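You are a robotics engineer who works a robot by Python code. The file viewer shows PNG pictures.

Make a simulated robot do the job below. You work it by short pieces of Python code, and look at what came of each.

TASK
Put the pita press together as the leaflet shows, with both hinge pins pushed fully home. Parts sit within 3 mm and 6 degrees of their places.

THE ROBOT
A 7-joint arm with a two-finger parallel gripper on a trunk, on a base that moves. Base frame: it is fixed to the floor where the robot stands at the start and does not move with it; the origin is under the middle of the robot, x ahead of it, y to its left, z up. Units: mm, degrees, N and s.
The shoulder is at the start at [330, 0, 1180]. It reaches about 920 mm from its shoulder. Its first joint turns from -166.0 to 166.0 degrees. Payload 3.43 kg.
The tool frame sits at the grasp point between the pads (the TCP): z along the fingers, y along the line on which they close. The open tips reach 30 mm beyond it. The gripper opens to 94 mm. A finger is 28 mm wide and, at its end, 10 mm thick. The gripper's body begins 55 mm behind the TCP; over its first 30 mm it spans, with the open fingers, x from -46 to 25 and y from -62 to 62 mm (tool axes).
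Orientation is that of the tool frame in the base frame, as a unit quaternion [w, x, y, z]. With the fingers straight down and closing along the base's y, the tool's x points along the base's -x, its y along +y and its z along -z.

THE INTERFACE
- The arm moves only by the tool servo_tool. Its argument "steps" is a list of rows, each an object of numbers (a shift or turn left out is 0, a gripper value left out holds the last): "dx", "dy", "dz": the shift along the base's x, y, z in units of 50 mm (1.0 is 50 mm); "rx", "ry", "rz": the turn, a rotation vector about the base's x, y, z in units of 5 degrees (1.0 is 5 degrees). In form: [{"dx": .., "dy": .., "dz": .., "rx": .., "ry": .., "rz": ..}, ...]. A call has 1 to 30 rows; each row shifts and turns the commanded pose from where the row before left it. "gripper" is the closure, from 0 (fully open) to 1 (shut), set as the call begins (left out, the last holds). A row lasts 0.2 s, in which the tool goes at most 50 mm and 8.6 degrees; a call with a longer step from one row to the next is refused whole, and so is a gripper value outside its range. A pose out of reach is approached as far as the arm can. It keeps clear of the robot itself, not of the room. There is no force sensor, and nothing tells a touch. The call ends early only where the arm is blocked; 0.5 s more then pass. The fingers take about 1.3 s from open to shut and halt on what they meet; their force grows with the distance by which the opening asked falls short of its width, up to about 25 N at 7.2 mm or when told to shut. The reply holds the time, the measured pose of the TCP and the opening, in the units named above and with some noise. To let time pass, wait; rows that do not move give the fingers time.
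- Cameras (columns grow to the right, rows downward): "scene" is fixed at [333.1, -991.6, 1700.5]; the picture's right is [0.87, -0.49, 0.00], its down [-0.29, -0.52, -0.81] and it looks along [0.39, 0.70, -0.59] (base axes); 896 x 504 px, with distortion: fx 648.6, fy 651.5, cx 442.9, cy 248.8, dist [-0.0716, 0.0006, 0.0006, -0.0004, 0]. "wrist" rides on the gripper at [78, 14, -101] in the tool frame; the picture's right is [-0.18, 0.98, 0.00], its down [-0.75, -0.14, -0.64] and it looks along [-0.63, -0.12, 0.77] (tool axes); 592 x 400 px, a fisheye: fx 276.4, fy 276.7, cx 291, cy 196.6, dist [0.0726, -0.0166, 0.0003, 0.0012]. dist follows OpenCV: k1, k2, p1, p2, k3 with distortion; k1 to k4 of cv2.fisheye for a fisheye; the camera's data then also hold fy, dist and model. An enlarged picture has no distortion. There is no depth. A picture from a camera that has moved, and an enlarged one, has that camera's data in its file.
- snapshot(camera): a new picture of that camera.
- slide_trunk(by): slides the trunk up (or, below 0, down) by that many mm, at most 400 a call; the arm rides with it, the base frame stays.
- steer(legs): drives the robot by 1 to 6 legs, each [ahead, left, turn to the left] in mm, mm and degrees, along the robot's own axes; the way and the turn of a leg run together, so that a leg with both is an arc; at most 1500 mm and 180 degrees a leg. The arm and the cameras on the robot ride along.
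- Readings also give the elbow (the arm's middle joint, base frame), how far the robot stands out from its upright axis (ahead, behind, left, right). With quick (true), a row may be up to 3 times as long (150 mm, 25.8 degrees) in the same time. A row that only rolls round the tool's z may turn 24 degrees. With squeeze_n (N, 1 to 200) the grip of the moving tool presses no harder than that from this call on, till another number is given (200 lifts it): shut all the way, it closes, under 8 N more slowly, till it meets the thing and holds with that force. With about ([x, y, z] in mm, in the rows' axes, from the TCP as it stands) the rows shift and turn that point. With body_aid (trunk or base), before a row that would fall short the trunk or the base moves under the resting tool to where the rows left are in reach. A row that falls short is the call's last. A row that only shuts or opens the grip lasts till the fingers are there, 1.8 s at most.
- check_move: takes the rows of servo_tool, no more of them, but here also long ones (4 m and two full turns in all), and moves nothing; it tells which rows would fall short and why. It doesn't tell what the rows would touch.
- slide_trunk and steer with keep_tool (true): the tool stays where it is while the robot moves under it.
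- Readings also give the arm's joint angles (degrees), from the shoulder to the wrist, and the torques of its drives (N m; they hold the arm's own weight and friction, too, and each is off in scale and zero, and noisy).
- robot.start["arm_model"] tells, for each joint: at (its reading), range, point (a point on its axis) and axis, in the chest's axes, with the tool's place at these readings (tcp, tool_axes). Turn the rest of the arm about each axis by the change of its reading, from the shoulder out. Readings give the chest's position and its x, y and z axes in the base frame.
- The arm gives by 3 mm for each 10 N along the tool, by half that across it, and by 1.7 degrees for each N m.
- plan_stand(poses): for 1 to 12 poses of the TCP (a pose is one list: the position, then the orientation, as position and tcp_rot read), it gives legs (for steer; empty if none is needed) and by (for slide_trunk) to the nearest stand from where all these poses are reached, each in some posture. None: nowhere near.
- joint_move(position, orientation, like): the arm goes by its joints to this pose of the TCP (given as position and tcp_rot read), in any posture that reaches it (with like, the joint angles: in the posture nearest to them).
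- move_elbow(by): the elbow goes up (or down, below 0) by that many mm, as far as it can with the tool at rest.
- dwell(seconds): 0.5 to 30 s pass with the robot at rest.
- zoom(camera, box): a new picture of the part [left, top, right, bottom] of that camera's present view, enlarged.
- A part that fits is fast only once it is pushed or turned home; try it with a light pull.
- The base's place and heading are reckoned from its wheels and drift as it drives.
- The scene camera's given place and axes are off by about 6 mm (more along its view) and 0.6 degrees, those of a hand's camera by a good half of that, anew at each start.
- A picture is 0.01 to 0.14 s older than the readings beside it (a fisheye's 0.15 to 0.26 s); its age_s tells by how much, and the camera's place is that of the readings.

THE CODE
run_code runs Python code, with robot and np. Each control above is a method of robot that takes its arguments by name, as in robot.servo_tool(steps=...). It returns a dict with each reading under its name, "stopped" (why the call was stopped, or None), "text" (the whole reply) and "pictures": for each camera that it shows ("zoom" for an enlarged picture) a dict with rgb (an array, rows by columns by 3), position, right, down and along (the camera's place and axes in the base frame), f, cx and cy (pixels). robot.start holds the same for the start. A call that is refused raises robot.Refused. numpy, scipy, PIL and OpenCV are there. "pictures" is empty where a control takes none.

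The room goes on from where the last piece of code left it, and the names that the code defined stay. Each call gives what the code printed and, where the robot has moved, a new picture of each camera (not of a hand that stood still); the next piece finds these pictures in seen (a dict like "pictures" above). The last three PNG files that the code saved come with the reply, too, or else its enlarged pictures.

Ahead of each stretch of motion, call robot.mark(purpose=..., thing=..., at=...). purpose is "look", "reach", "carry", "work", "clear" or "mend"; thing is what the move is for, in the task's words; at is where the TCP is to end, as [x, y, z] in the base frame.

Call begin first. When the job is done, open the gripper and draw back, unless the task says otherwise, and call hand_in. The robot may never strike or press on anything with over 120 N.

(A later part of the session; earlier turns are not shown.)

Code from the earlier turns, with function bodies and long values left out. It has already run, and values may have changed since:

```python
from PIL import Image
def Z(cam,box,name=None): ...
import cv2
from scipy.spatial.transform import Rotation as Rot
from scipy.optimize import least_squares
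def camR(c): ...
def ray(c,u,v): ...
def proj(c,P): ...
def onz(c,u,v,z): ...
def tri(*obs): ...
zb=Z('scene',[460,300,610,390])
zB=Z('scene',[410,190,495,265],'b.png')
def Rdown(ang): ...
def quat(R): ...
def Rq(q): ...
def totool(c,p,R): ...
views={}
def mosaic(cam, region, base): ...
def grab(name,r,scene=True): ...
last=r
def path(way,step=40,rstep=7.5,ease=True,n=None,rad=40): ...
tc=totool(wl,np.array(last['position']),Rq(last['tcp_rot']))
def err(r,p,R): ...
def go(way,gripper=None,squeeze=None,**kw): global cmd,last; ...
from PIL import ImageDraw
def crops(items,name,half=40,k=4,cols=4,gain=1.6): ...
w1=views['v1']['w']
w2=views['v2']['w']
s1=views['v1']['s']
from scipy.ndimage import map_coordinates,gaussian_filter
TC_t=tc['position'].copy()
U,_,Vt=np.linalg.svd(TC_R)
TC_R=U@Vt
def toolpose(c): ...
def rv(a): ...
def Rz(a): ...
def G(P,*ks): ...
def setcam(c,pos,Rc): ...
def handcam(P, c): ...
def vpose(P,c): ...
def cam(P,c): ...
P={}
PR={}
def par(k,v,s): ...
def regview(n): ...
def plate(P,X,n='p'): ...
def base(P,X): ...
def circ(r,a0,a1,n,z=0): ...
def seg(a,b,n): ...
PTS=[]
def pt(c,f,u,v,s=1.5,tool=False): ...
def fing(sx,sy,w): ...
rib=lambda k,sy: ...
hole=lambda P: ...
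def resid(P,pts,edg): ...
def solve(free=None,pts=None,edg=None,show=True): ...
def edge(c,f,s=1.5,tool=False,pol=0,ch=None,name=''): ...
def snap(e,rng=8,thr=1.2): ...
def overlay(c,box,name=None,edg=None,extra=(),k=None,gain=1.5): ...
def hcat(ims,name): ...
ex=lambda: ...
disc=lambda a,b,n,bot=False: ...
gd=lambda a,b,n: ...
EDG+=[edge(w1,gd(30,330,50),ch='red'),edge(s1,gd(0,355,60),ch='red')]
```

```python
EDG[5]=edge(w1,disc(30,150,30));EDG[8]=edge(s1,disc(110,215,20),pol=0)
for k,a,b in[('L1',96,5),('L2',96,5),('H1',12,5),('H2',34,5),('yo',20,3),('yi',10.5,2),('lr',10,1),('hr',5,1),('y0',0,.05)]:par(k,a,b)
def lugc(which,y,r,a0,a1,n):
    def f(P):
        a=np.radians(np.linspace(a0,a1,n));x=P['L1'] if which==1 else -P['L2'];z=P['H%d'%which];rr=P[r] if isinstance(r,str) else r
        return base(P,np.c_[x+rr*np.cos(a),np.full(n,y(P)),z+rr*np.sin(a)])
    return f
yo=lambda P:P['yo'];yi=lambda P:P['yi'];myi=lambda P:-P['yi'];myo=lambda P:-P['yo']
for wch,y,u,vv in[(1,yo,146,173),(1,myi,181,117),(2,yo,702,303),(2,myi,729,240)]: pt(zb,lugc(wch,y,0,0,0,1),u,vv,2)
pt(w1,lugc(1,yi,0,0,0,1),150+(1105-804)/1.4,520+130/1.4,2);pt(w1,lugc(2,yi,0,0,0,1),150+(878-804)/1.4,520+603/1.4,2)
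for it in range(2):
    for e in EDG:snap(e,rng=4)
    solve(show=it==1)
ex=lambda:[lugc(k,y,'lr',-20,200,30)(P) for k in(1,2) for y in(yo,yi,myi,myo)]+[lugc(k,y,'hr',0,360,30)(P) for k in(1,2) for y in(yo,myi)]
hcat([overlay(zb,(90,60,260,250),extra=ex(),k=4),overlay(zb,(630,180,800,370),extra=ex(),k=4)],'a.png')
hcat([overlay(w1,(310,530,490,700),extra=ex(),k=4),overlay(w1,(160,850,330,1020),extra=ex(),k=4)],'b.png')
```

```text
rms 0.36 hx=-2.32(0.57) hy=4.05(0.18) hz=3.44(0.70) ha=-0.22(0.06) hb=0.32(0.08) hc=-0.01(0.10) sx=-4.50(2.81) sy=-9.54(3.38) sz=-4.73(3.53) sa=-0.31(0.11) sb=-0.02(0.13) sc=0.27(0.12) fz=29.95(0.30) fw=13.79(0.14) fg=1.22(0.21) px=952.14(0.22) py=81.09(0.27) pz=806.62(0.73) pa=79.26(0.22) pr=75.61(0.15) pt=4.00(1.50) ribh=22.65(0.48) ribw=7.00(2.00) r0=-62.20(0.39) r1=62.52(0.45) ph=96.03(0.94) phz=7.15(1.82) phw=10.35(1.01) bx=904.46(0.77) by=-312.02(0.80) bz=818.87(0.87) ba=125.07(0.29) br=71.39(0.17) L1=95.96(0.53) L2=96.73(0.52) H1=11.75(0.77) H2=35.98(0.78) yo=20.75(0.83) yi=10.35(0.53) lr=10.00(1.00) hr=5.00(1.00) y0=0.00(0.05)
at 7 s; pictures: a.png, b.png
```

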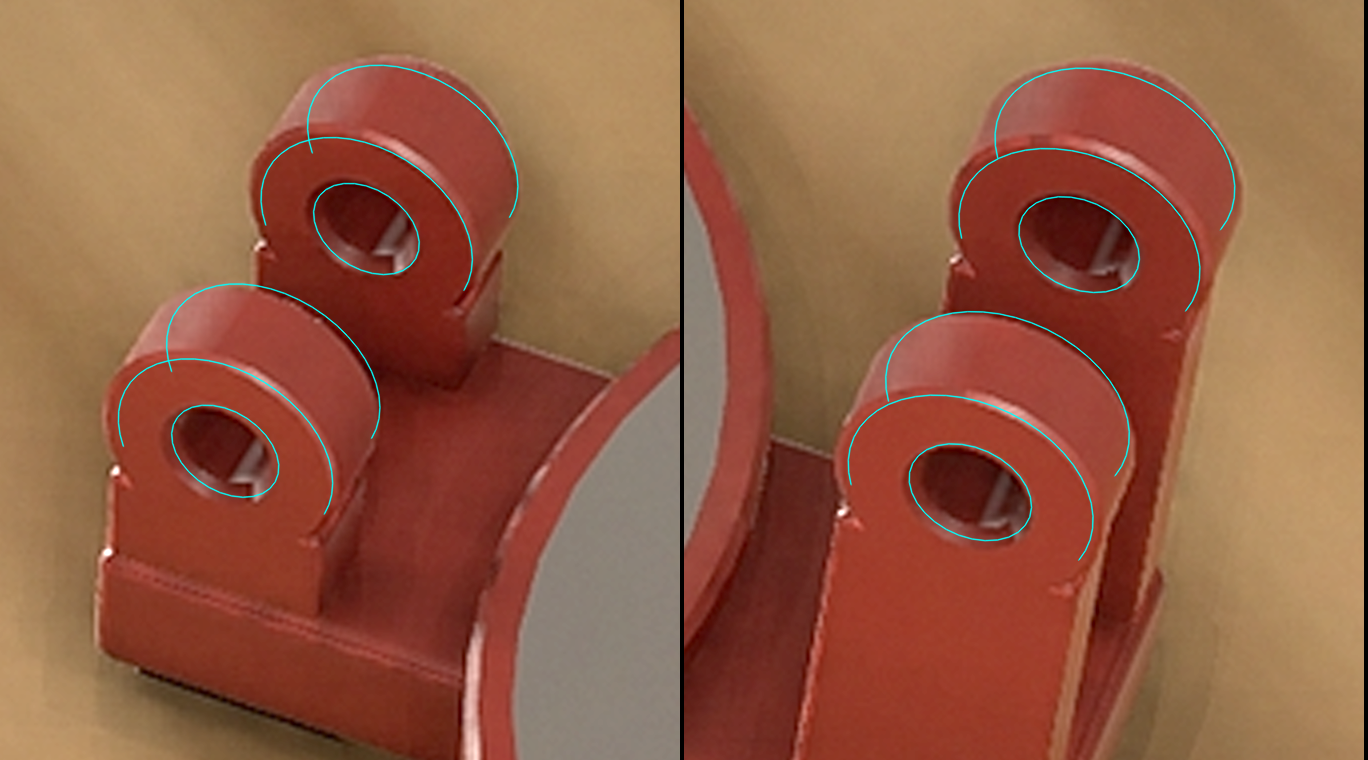

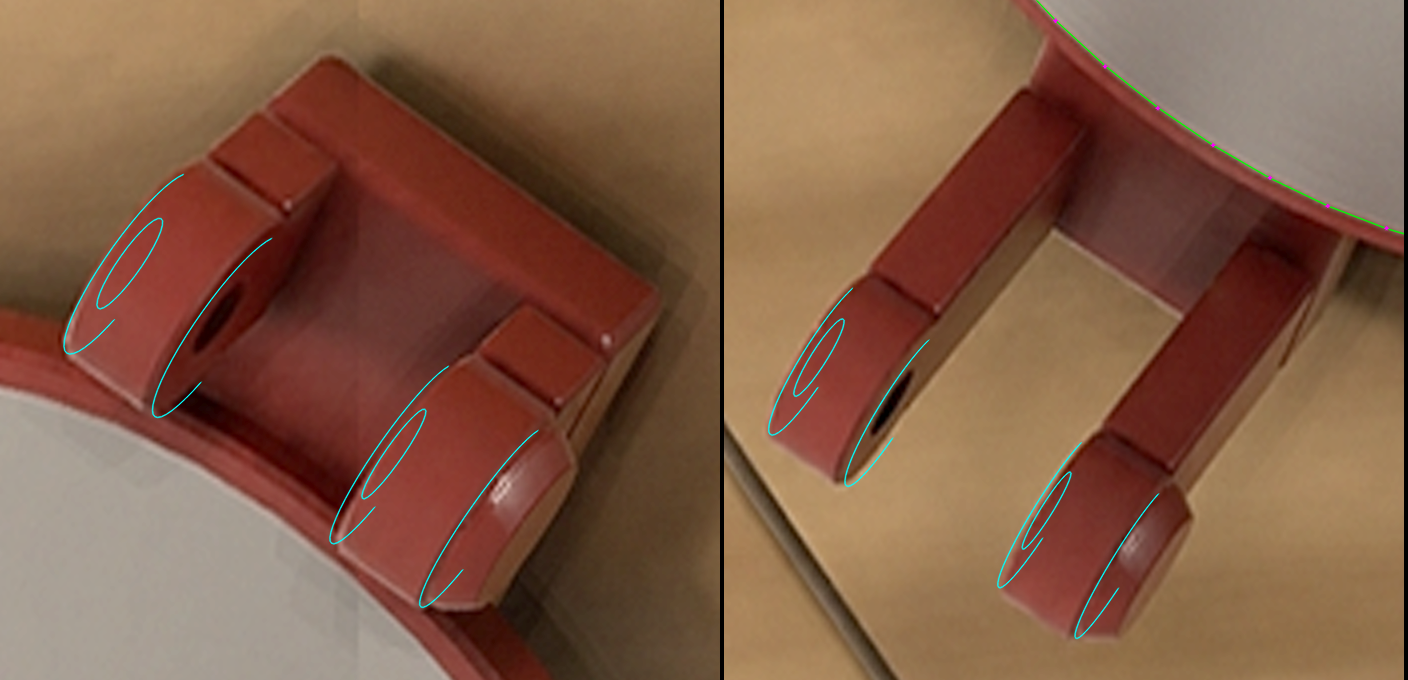

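```python
def state():
    w=robot.snapshot(camera='wrist')['pictures']['wrist'];return toolpose(w)
def perr(p,R):
    a,b=state();return (a-p).round(2),np.degrees(Rot.from_matrix(b@R.T).as_rotvec()).round(2)
print(state()[0])
cmd=list(state())
g=plate(P,[32,0,0])[0];g[2]=844.5;Rg=Rdown(P['pa']);print(g)
robot.mark(purpose='reach',thing='top plate',at=g.tolist())
r=go([(g+[0,0,45],Rg),(g,Rg)],gripper=0.6,step=25)
print(perr(g,Rg))
v=grab('v3',last,scene=False);regview('v3');w3=v['w']
print(perr(g,Rg))
overlay(w3,(300,0,2300,1400),'a.png',k=.7,extra=[plate(P,circ(P['pr'],0,360,90)),plate(P,[[P['r0'],7,P['ribh']],[P['r1'],7,P['ribh']],[P['r1'],-7,P['ribh']],[P['r0'],-7,P['ribh']]])]);
```

```text
[948.45 100.45 939.65]
[958.1  112.53 844.5 ]
t 8.7 rows 6 stopped None pos [955.0, 112.5, 843.2] err ([-3.1, -0.03, -1.3], [-0.28, -0.38, 0.35]) w 38.0 
 q [20.8, 84.6, -104.5, 88.2, -95.7, 75.5, -11.1] tau [-0.89, 17.5, 11.22, -0.11, 1.12, -0.24, 0.43] elbow [865.0, -190.6, 1135.6] chest [506.7, -94.1, 1179.3]
(array([-1.05,  0.2 , -1.59]), array([-0.15, -0.33,  0.24]))
(array([-1.05,  0.2 , -1.59]), array([-0.15, -0.33,  0.24]))
at 9 s; pictures: scene, wrist, a.png
```

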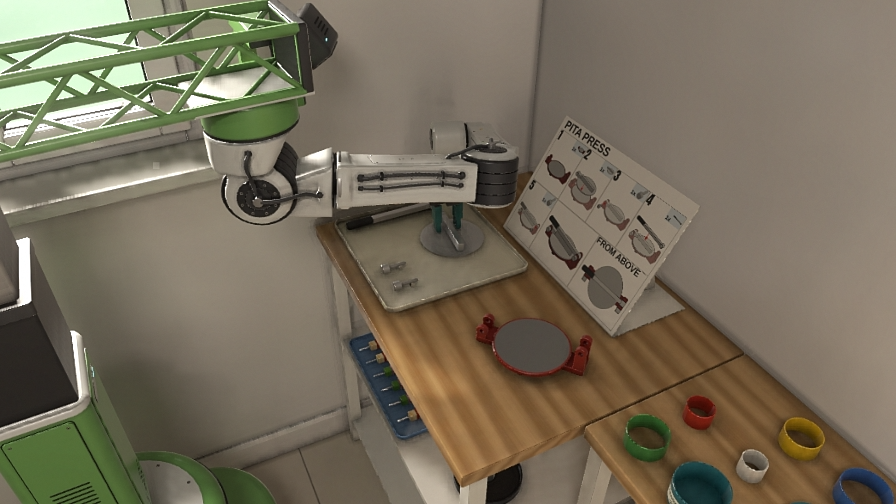

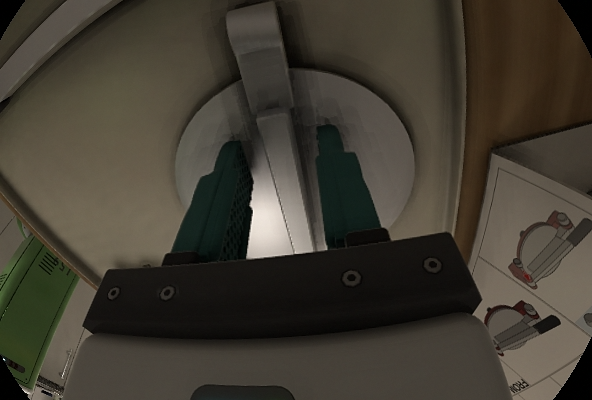

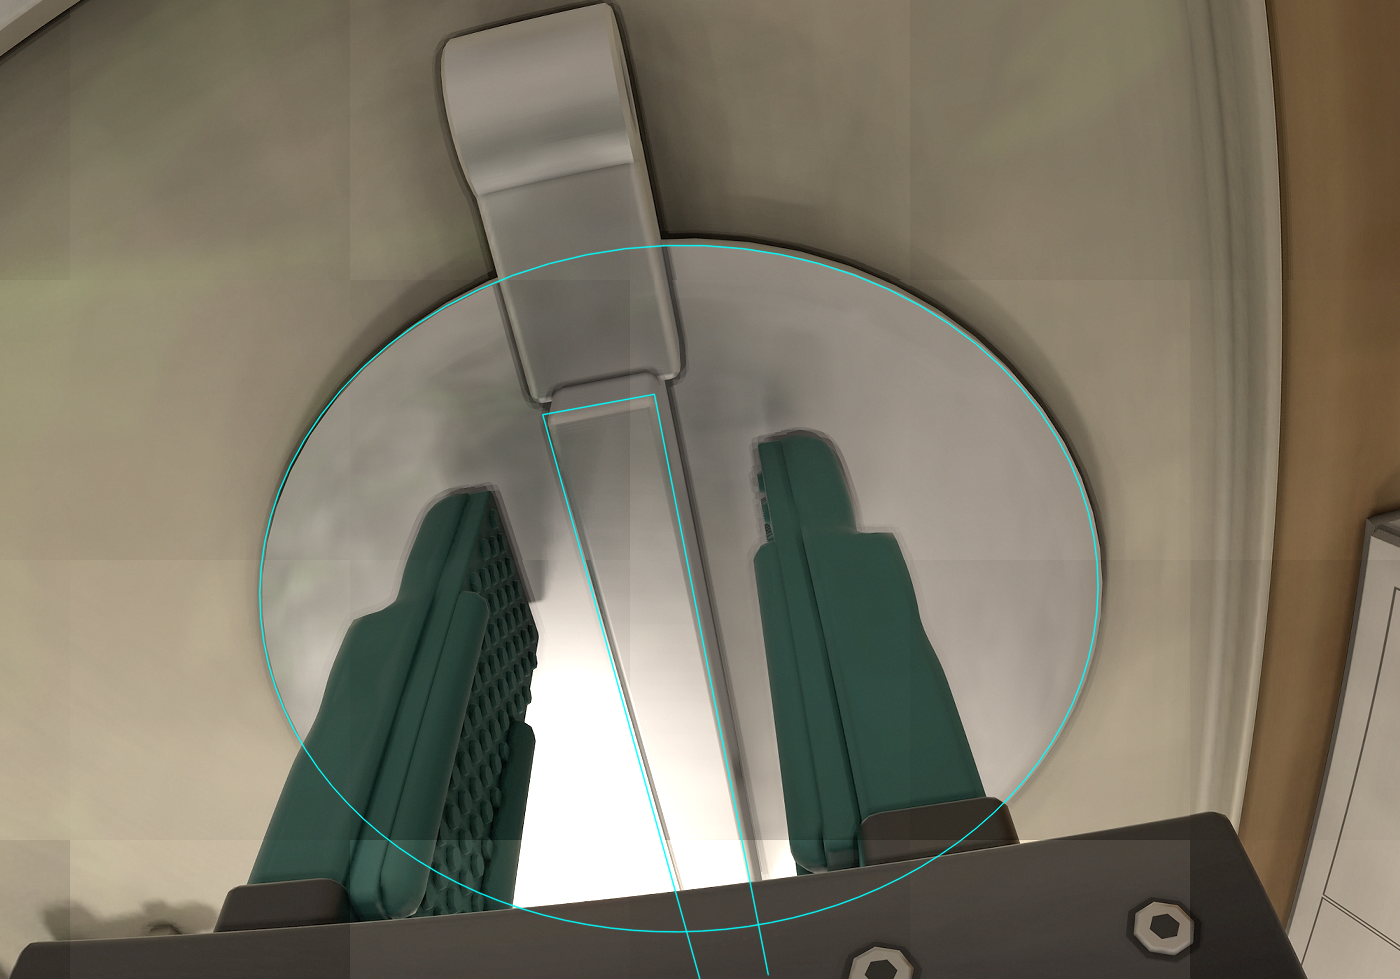

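```python
print(r['pictures'].keys())
if 'wrist' in r['pictures']: print(toolpose(r['pictures']['wrist'])[0],r['position'])
print(toolpose(seen['wrist'])[0],toolpose(w3)[0])
EDG+=[edge(w3,disc(14,112,30)),edge(w3,disc(245,346,30))]
ribl=lambda sy,a,b,n:(lambda P:plate(P,seg([a,sy*P['ribw'],P['ribh']],[b,sy*P['ribw'],P['ribh']],n)))
neck=lambda sy,a,b,n:(lambda P:plate(P,seg([a,sy*P['phw'],P['nh']],[b,sy*P['phw'],P['nh']],n)))
par('nh',15,3);par('phr',10.5,1)
for it in range(3):
    for e in EDG[-2:]:snap(e,rng=[14,6,4][it])
    solve(show=it==2)
print(G(P,'v3x','v3y','v3z','v3a','v3b','v3c'),G(P,'v2x','v2y','v2z','v2a','v2b','v2c'))
def hubc(sy,r,a0,a1,n,nm='p'):
    def f(P):
        a=np.radians(np.linspace(a0,a1,n));rr=P[r] if isinstance(r,str) else r
        return plate(P,np.c_[P['ph']+rr*np.cos(a),np.full(n,sy*P['phw']),P['phz']+rr*np.sin(a)],nm)
    return f
exp=lambda nm='p':[plate(P,circ(P['pr'],0,360,90),nm),plate(P,[[P['r0'],7,P['ribh']],[P['r1'],7,P['ribh']],[P['r1'],-7,P['ribh']],[P['r0'],-7,P['ribh']]],nm),hubc(1,'phr',0,360,40,nm)(P),hubc(-1,'phr',0,360,40,nm)(P),hubc(1,'hr',0,360,40,nm)(P)]
hcat([overlay(w3,(800,0,1500,900),k=1,extra=exp()),overlay(w1,(1420,600,1620,750),k=4,extra=exp())],'a.png')
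overlay(zB,(290,100,440,240),'b.png',extra=exp(),k=5);
```

```text
dict_keys([])
[957.04 112.73 842.91] [957.04 112.73 842.91]
rms 0.5 hx=-3.26(0.48) hy=3.91(0.17) hz=4.22(0.61) ha=-0.27(0.05) hb=0.44(0.06) hc=0.10(0.10) sx=-6.18(2.72) sy=-8.29(3.11) sz=-6.60(3.46) sa=-0.29(0.11) sb=-0.01(0.13) sc=0.15(0.12) fz=29.93(0.30) fw=13.61(0.13) fg=0.96(0.18) px=952.26(0.18) py=80.76(0.25) pz=805.59(0.61) pa=79.12(0.22) pr=75.58(0.11) pt=4.00(1.50) ribh=22.69(0.48) ribw=7.00(2.00) r0=-62.18(0.38) r1=62.47(0.43) ph=96.03(0.93) phz=7.14(1.82) phw=10.36(1.00) bx=903.75(0.78) by=-312.06(0.67) bz=817.71(0.77) ba=124.96(0.29) br=71.34(0.15) L1=95.87(0.52) L2=96.68(0.51) H1=11.87(0.77) H2=35.91(0.77) yo=20.77(0.83) yi=10.31(0.53) lr=10.00(1.00) hr=5.00(1.00) y0=0.00(0.05) nh=15.00(3.00) phr=10.50(1.00)
[-0.29 -0.   -0.03  0.02  0.   -0.01] [ 0.23  0.06  0.    0.   -0.02  0.  ]
at 9 s; pictures: a.png, b.png
```

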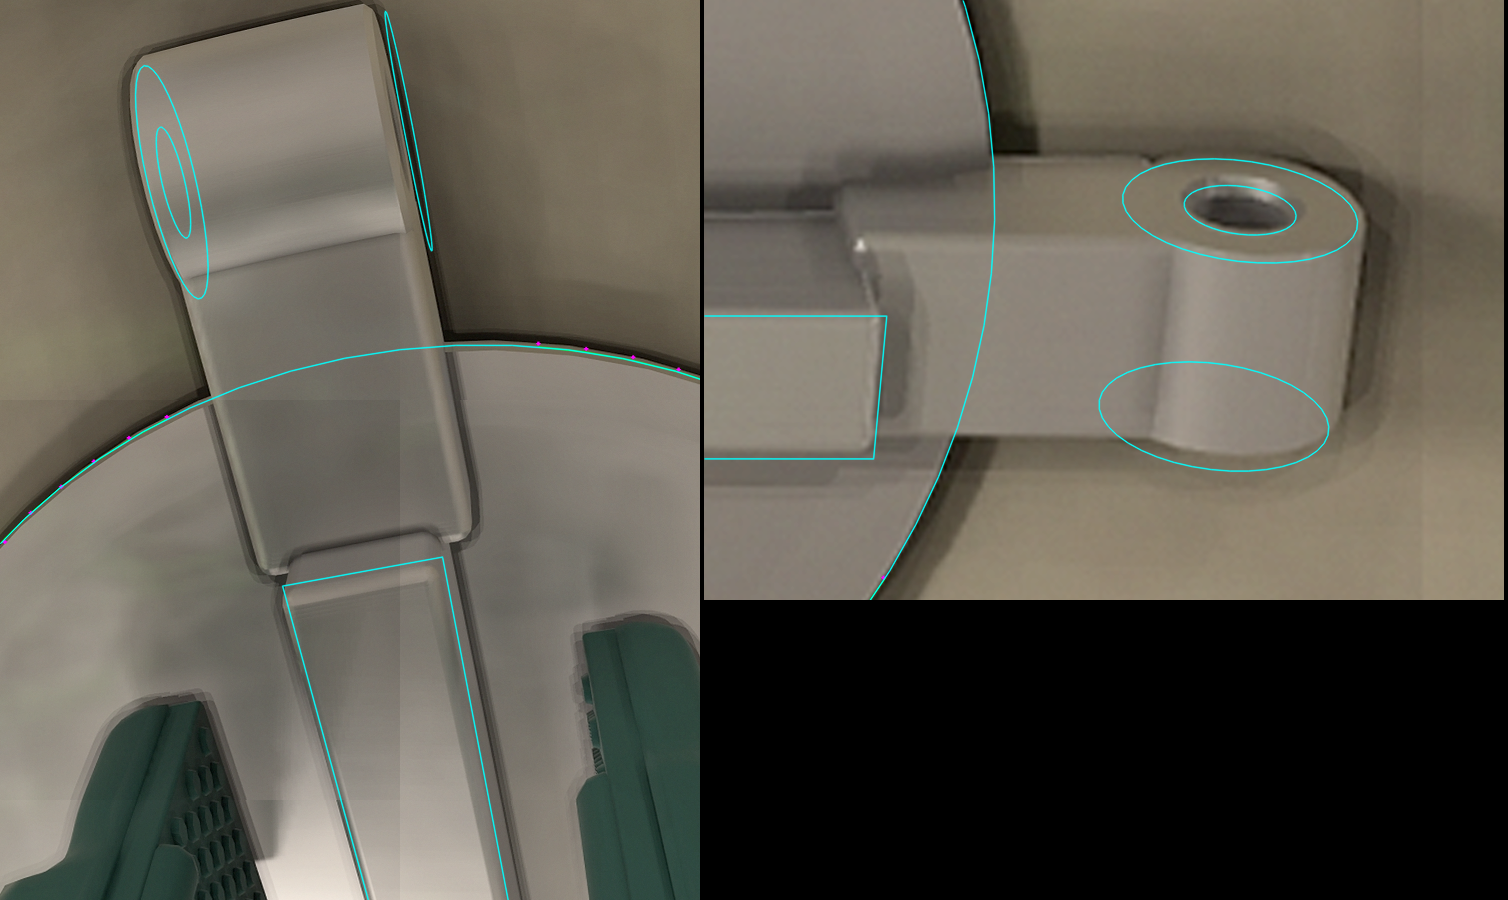

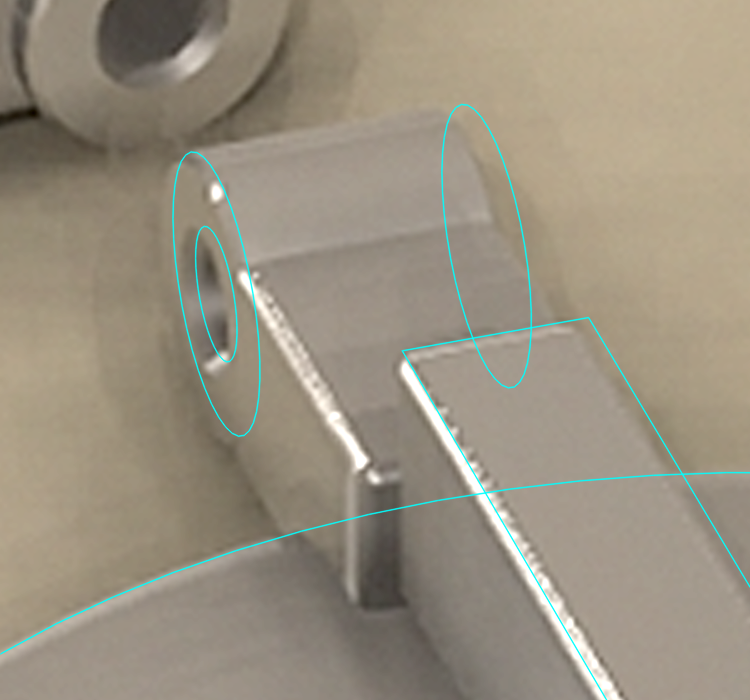

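```python
def grip(val,squeeze=None):
    global last
    a={} if squeeze is None else {'squeeze_n':squeeze}
    r=robot.servo_tool(steps=[{}],gripper=val,**a);last=r
    print('t',r['t'],'w',r['width'],'pos',r['position'],r['stopped'],'tau',r['joint torques']);return r
r=grip(1.0)
print(state()[0],perr(g,Rg))
```

```text
t 9.7 w 13.8 pos [955.6, 110.4, 844.5] None tau [-0.76, 17.54, 11.09, 0.66, 1.1, -0.21, 0.38]
[956.55 110.46 842.85] (array([-1.54, -2.08, -1.65]), array([-0.14, -0.23,  0.22]))
at 10 s; pictures: scene, wrist
```

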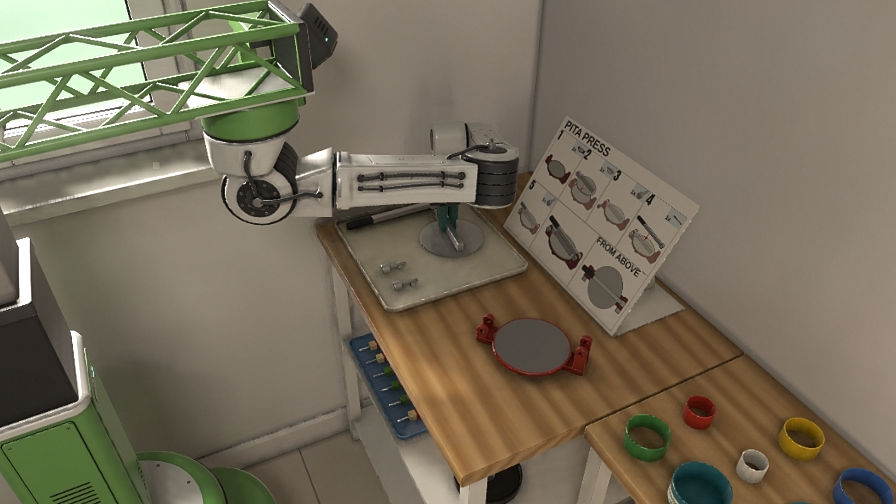

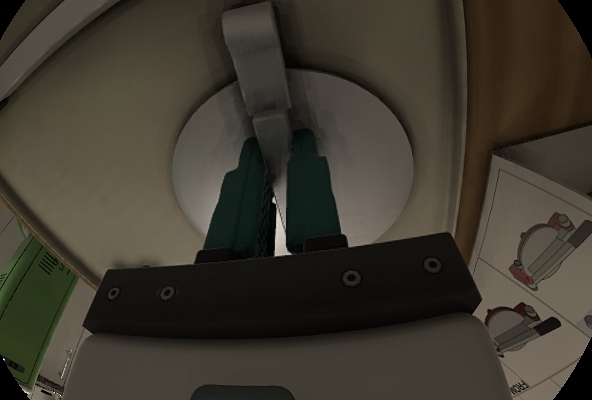

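```python
w=robot.snapshot(camera='wrist')['pictures']['wrist']
print(toolpose(w)[0],toolpose(seen['wrist'])[0])
m=mosaic('wrist',(440,80,560,240),w)
a=cv2.cvtColor(w3['rgb'][400:1200,2000:2600],cv2.COLOR_RGB2GRAY).astype(np.float32);b=cv2.cvtColor(m['rgb'],cv2.COLOR_RGB2GRAY).astype(np.float32)
print(cv2.phaseCorrelate(a[300:700,200:600],b[300:700,200:600],cv2.createHanningWindow((400,400),cv2.CV_32F)))
print(last['joint angles'],views['v3']['q'],last['chest position'])
r=robot.dwell(seconds=0.5);print(r['position'],r['tcp_rot'],r['joint angles'],r['chest position'],state()[0])
```

```text
[956.55 110.46 842.85] [956.55 110.46 842.85]
((4.080348164676366, 5.906024928420095), 0.6805678468704224)
[20.9, 84.5, -104.5, 88.2, -95.6, 75.5, -11.2] [20.8, 84.6, -104.5, 88.2, -95.7, 75.5, -11.1] [506.7, -94.1, 1179.3]
[955.6, 110.4, 844.5] [0.003, 0.768, 0.641, 0.0] [20.9, 84.5, -104.5, 88.2, -95.6, 75.5, -11.2] [506.7, -94.1, 1179.3] [956.55 110.45 842.85]
at 10 s; pictures: scene, wrist, 160_zoom.png, 161_zoom.png, 162_zoom.png
```

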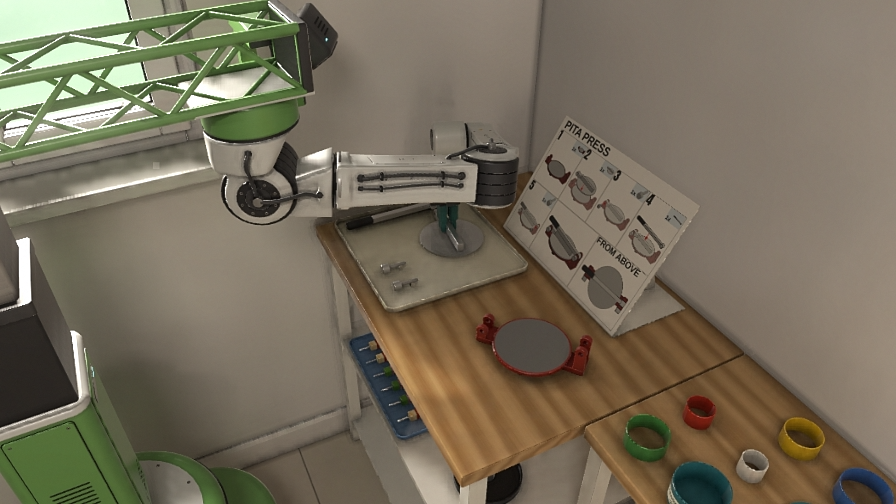

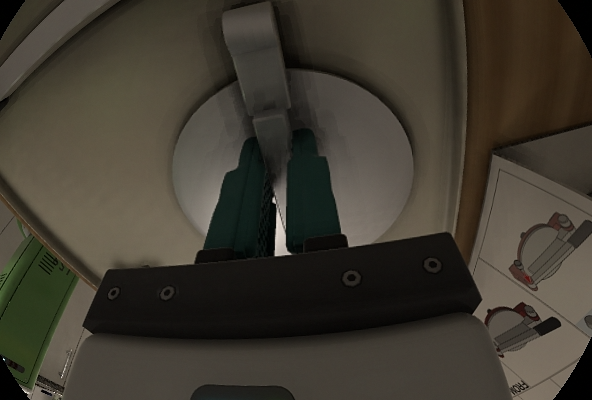

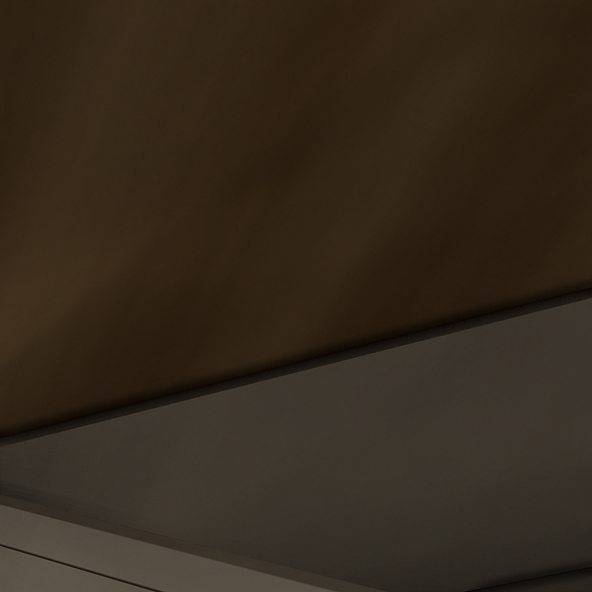

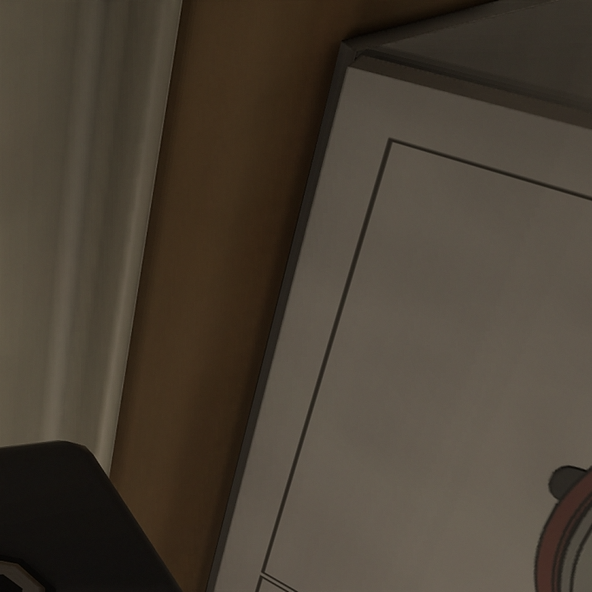

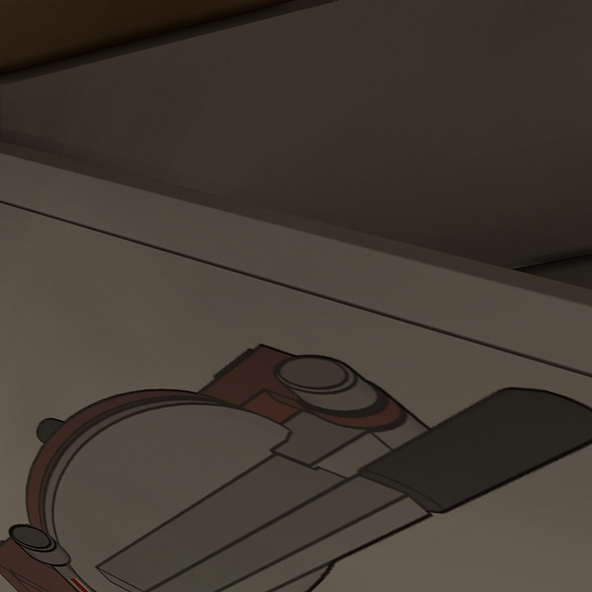

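```python
v=grab('v4',last,scene=False);w4=v['w']
def flow(ca,cb,pts,win=61):
    a=cv2.cvtColor(ca['rgb'],cv2.COLOR_RGB2GRAY);b=cv2.cvtColor(cb['rgb'],cv2.COLOR_RGB2GRAY)
    q,st,e=cv2.calcOpticalFlowPyrLK(a,b,np.float32(pts).reshape(-1,1,2),None,winSize=(win,win),maxLevel=2)
    return q.reshape(-1,2)
pts=np.array([[2265,742],[2295,842],[2255,1282],[2400,1190],[2500,1110],[530,1325],[200,290],[60,440],[2130,300],[2120,700],[330,1290]],float)
q=flow(w3,w4,pts)
for a,b in zip(pts,q):
    X=onz(cam(P,w3),*a,800);print(a,(b-a),proj(cam(P,w4),X)[0]-a)
overlay(w4,(0,0,2600,1400),'a.png',k=.6,extra=exp());
```

```text
[2265.  742.] [4.16 5.45] [  3.76 -13.8 ]
[2295.  842.] [4.27 5.96] [  4.09 -12.18]
[2255. 1282.] [23.16 21.63] [ 3.65 -6.07]
[2400. 1190.] [3.52 8.08] [ 4.44 -6.65]
[2500. 1110.] [4.39 8.21] [ 4.93 -7.21]
[ 530. 1325.] [ 331.18 -127.95] [-6.41 -8.62]
[200. 290.] [ 101.04 -115.44] [ -8.19 -18.03]
[ 60. 440.] [10.68 14.53] [ -7.86 -16.29]
[2130.  300.] [ 4.96 -1.78] [  1.36 -20.13]
[2120.  700.] [ -3.4  104.71] [  2.63 -15.17]
[ 330. 1290.] [ 7.03 18.8 ] [-6.57 -8.86]
at 10 s; pictures: a.png
```

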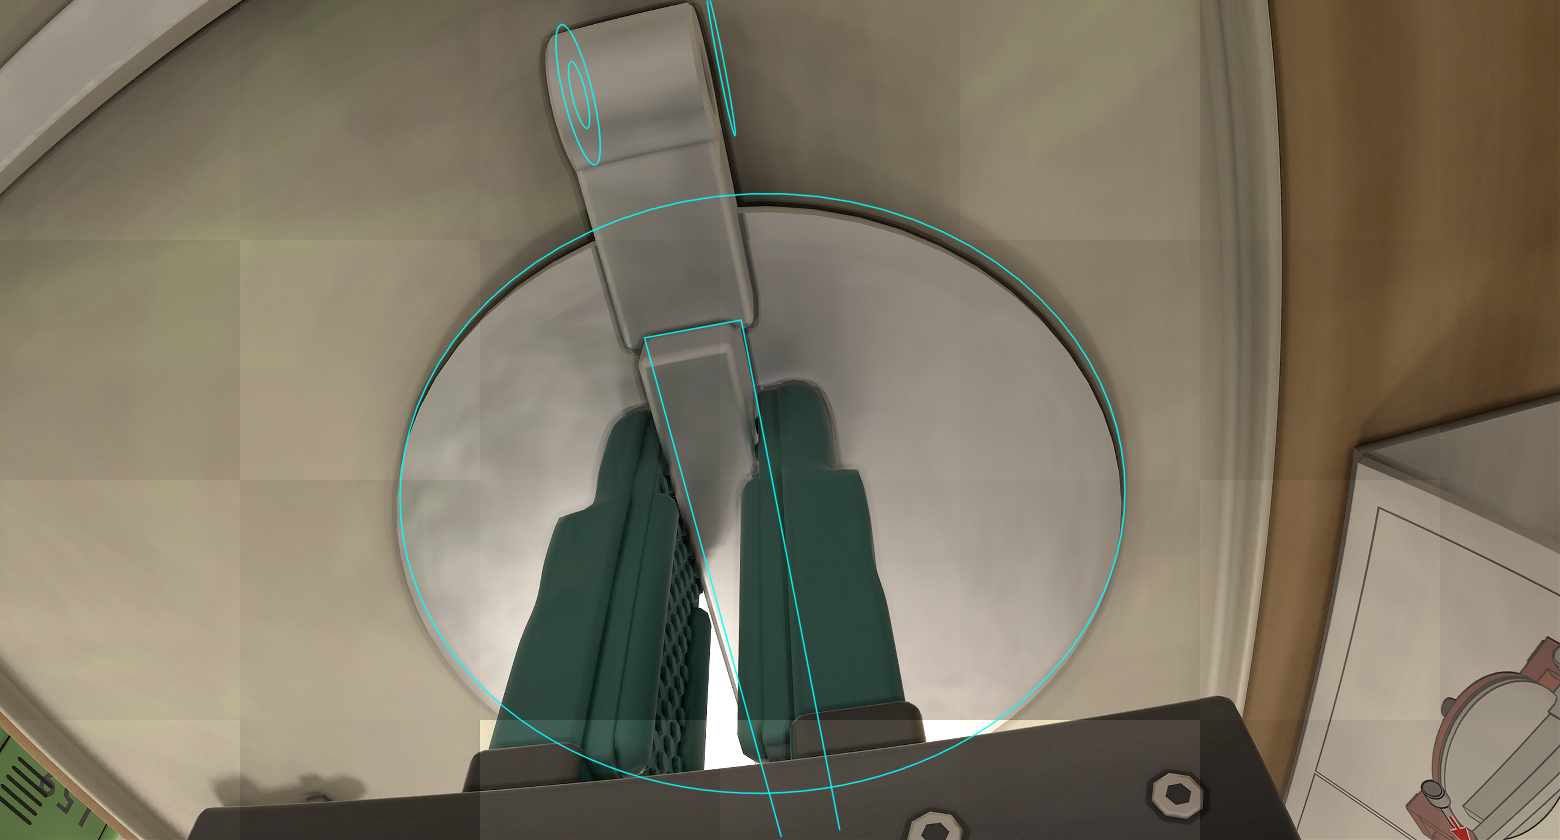

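```python
def regview(n,s=.8,sa=.12):
    v=views[n];v['w']['vn']=n;p,R=toolpose(v['w'])
    d=(v['p']-p)/2;a=np.degrees(Rot.from_matrix(v['R']@R.T).as_rotvec())/2
    for k,x in zip('xyz',d):par(n+k,x,s)
    for k,x in zip('abc',a):par(n+k,x,sa)
for n in('v1','v2','v3','v4'):regview(n)
# held plate, in the tool frame
def held(P,X,n): return np.atleast_2d(X)@(rv(G(P,n+'a',n+'b',n+'c'))@np.diag([1,-1,-1.])).T+G(P,n+'x',n+'y',n+'z')
def heldpar(n,t,s=(3,.5,3),sa=(.5,1,.5)):
    for k,x,q in zip('xyz',t,s):par(n+k,x,q)
    for k,q in zip('abc',sa):par(n+k,0,q)
heldpar('g4',(-32,0,37.3))
hd=lambda n,a,b,m:(lambda P:held(P,circ(P['pr'],a,b,m),n))
hl=lambda n,fa,fb,m:(lambda P:held(P,seg(fa(P),fb(P),m),n))
E4=[edge(w4,hd('g4',14,128,30),tool=True),edge(w4,hd('g4',232,346,30),tool=True)]
EDG+=E4
pt(w3,fing(1,-1,38),300+495/.7,486/.7,3,True)
for it in range(4):
    for e in E4:snap(e,rng=[16,8,5,4][it])
    for e in EDG[:-2]:snap(e,rng=4)
    solve(show=it==3)
for n in('v1','v2','v3','v4'):print(n,G(P,*[n+k for k in'xyzabc']))
def ov_tool(c,box,curves,k,gain=1.5):
    es=[edge(c,(lambda X:(lambda P:X))(X),tool=True) for X in curves];return overlay(c,box,edg=es+[e for e in EDG if e['c'] is c],k=k,gain=gain)
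def plcurves(n):
    a=np.radians(np.linspace(0,360,40))
    return [held(P,[[P['r0'],7,P['ribh']],[P['r1'],7,P['ribh']],[P['r1'],-7,P['ribh']],[P['r0'],-7,P['ribh']]],n)]+[held(P,np.c_[P['ph']+P['phr']*np.cos(a),np.full(40,s*P['phw']),P['phz']+P['phr']*np.sin(a)],n) for s in(1,-1)]
Image.fromarray(ov_tool(w4,(600,0,1950,1300),plcurves('g4'),.9)).save('a.png')
```

```text
rms 0.49 hx=-3.31(0.53) hy=3.66(0.30) hz=3.91(0.75) ha=-0.30(0.09) hb=0.56(0.11) hc=-0.07(0.11) sx=-3.32(3.55) sy=-7.70(4.03) sz=-6.90(3.92) sa=-0.30(0.12) sb=-0.02(0.13) sc=0.28(0.15) fz=29.96(0.30) fw=13.68(0.14) fg=0.97(0.21) px=951.91(0.53) py=81.01(0.60) pz=806.31(0.99) pa=79.30(0.24) pr=75.47(0.21) pt=4.00(1.50) ribh=22.68(0.49) ribw=7.00(2.00) r0=-62.09(0.41) r1=62.38(0.46) ph=95.89(0.96) phz=7.16(1.82) phw=10.25(1.01) bx=904.35(1.15) by=-311.37(1.36) bz=818.50(1.08) ba=125.12(0.31) br=71.23(0.22) L1=95.70(0.56) L2=96.53(0.55) H1=11.92(0.78) H2=35.86(0.79) yo=20.78(0.83) yi=10.26(0.54) lr=10.00(1.00) hr=5.00(1.00) y0=0.00(0.05) nh=15.00(3.00) phr=10.50(1.00) g4x=-31.64(0.41) g4y=0.01(0.14) g4z=35.74(0.73) g4a=0.34(0.12) g4b=-0.57(0.19) g4c=0.06(0.49)
v1 [ 0.51 -0.33  0.26 -0.03 -0.07 -0.04]
v2 [-0.36  0.14  0.22 -0.14 -0.01  0.04]
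v3 [-1.09 -0.14  0.4   0.13 -0.14  0.06]
v4 [-0.47 -0.03  0.82 -0.11 -0.12  0.11]
at 10 s; pictures: a.png
```

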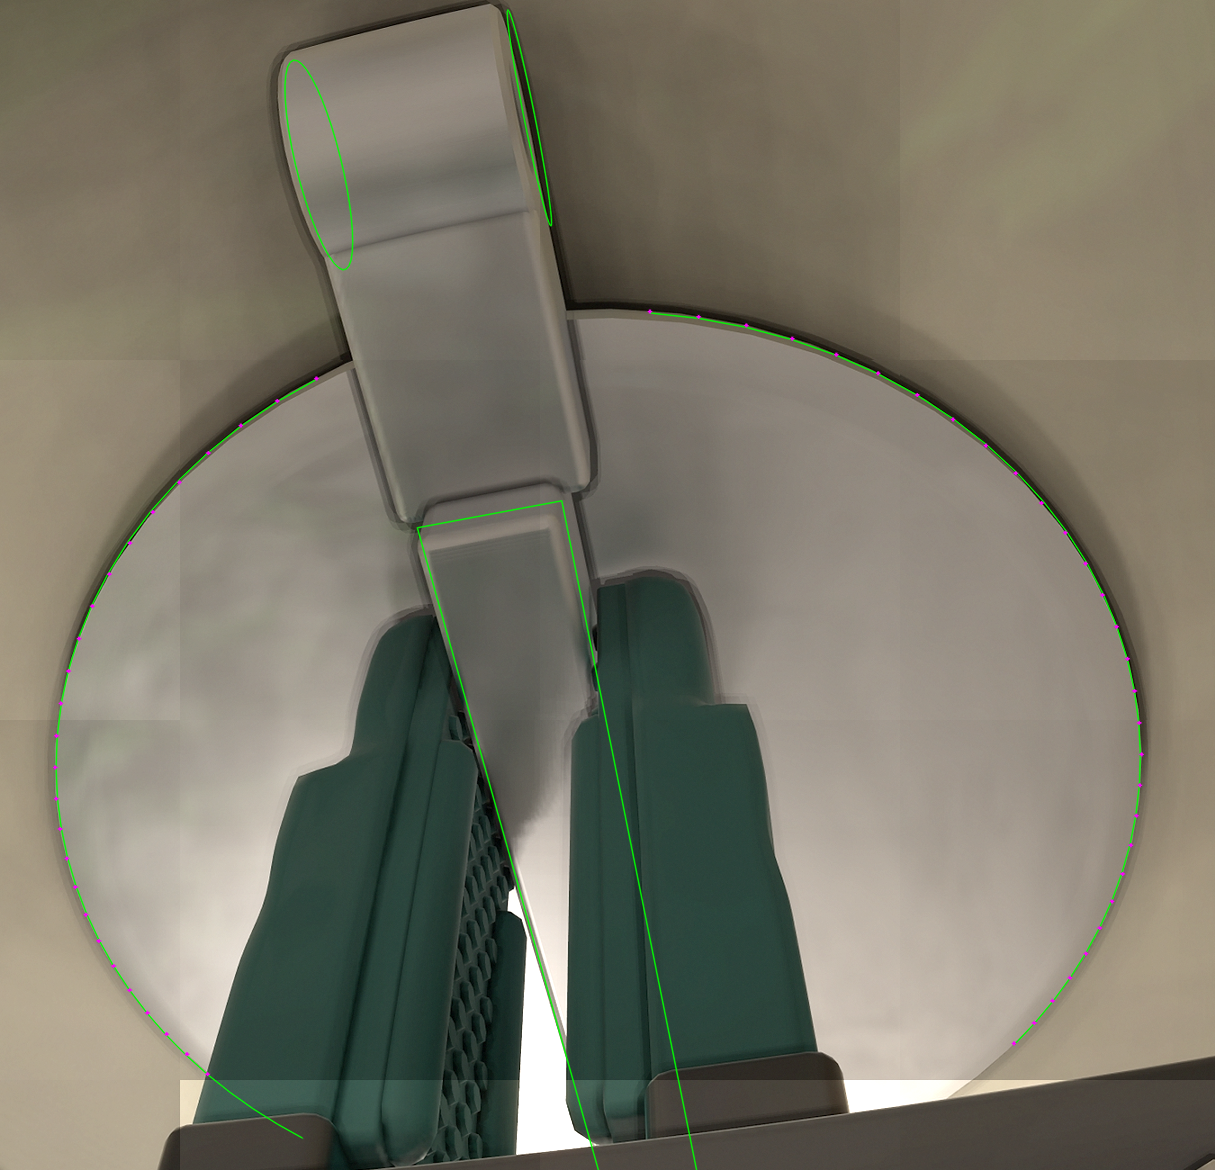

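```python
tp=base(P,[31.7,0,0])[0];tp[2]=892;Rp=Rdown(P['ba']);print(tp,cmd[0])
robot.mark(purpose='carry',thing='top plate',at=[tp[0],tp[1],858])
r=go([(cmd[0]+[0,0,72],cmd[1]),(np.r_[tp[:2],916],Rp),(tp,Rp)],step=36,rad=45)
print(perr(tp,Rp))
v=grab('v5',last);regview('v5');w5=v['w'];s5=v['s']
exb=lambda:[base(P,circ(P['br'],0,360,90))]+[lugc(k,y,'lr',-20,200,30)(P) for k in(1,2) for y in(yo,yi,myi,myo)]
overlay(w5,(500,0,2100,1300),'a.png',k=.8,extra=exb());overlay(s5,(600,500,1350,1050),'b.png',k=1.6);
```

```text
[ 886.11 -285.44  892.  ] [958.1  112.53 844.5 ]
t 13.8 rows 16 stopped None pos [884.6, -285.0, 891.9] err ([-1.51, 0.44, -0.1], [0.1, -0.05, 0.11]) w 13.8 
 q [78.7, 93.6, -104.8, 105.7, -90.5, 74.7, -99.0] tau [-0.17, 17.21, 12.56, -0.05, 1.2, -0.33, 0.43] elbow [610.1, -448.9, 1182.8] chest [506.5, -94.0, 1170.6]
(array([-0.21, -1.03,  0.09]), array([ 0.11,  0.09, -0.05]))
at 14 s; pictures: scene, wrist, a.png, b.png
```

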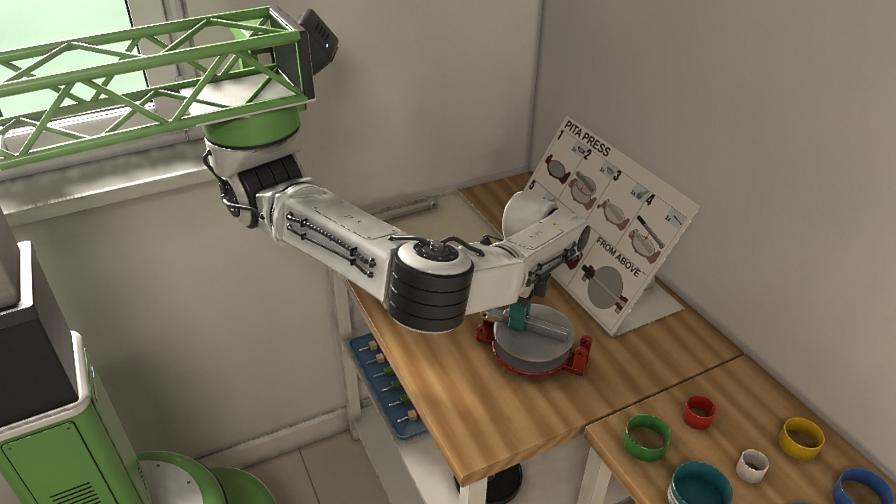

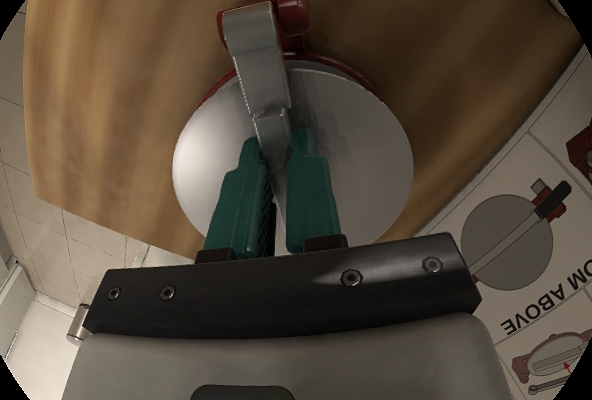

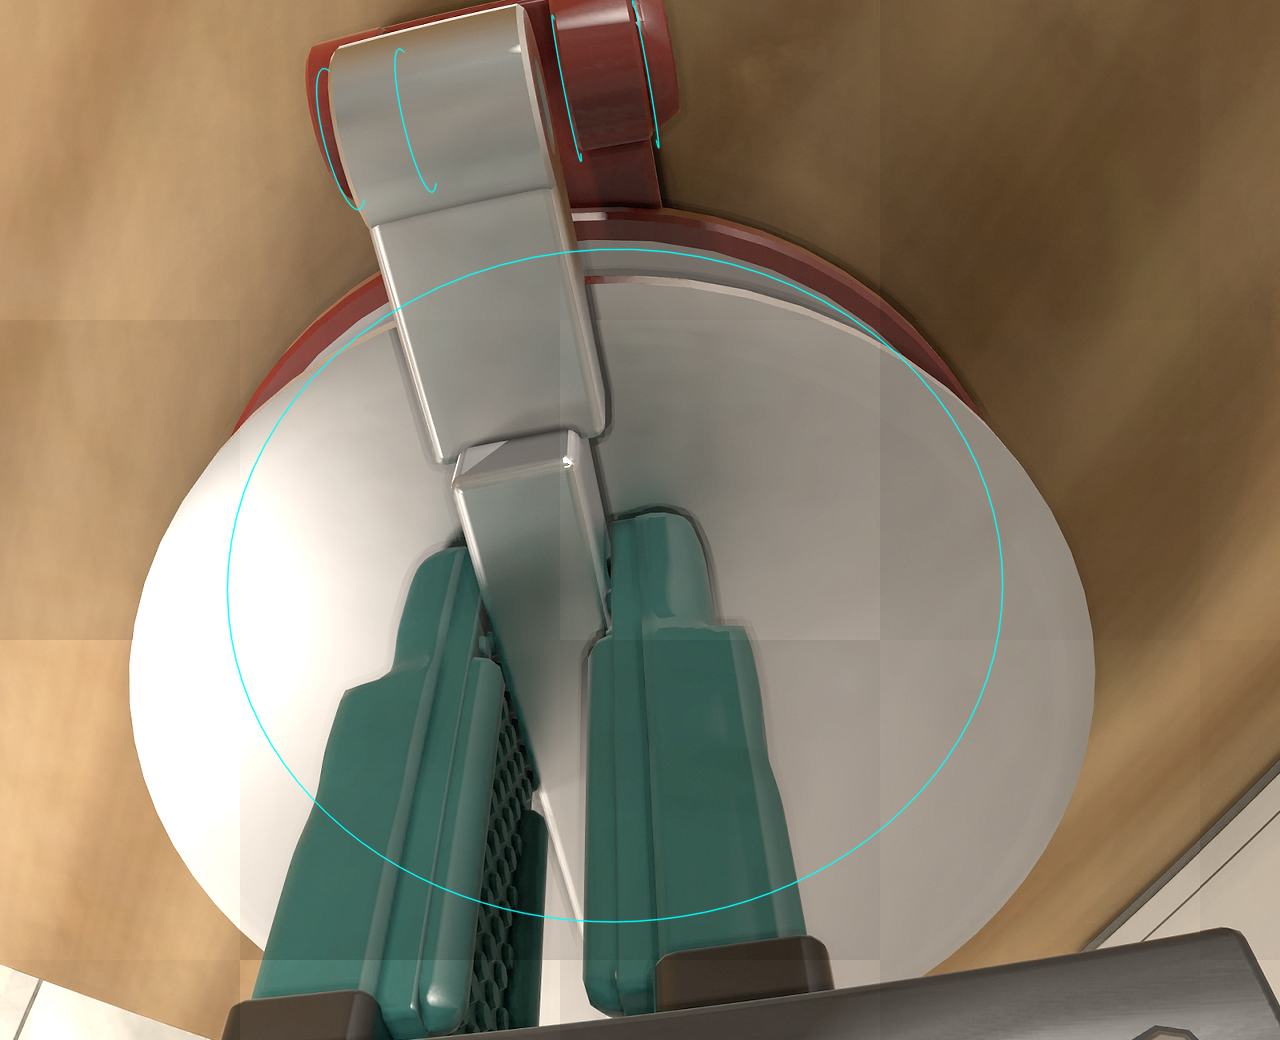

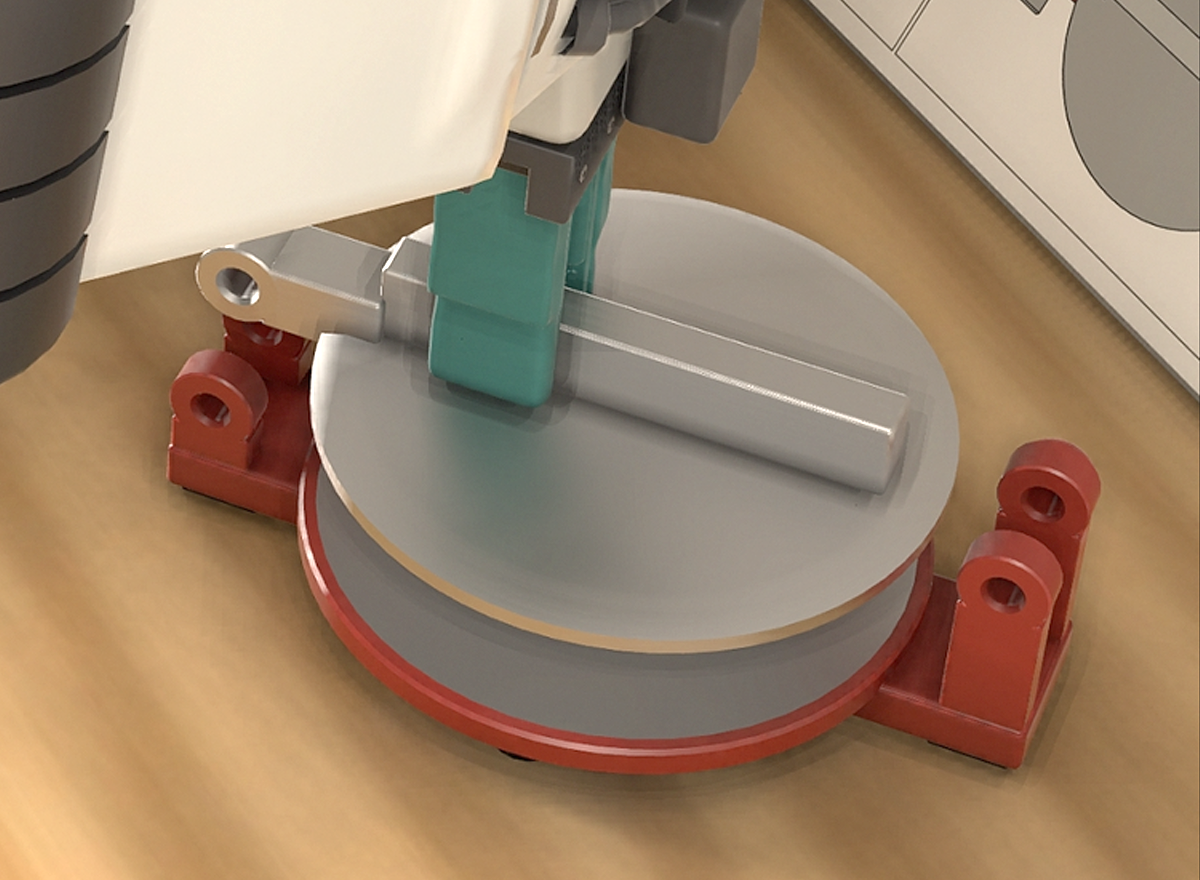

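```python
overlay(w5,(840,0,1440,400),'a.png',k=2.3,gain=2.0,edg=[])
zs5=Z('scene',[470,300,530,350]);Image.fromarray(np.clip(zs5['rgb']*1.5,0,255).astype(np.uint8)).save('b.png')
```

```text
at 14 s; pictures: a.png, b.png
```

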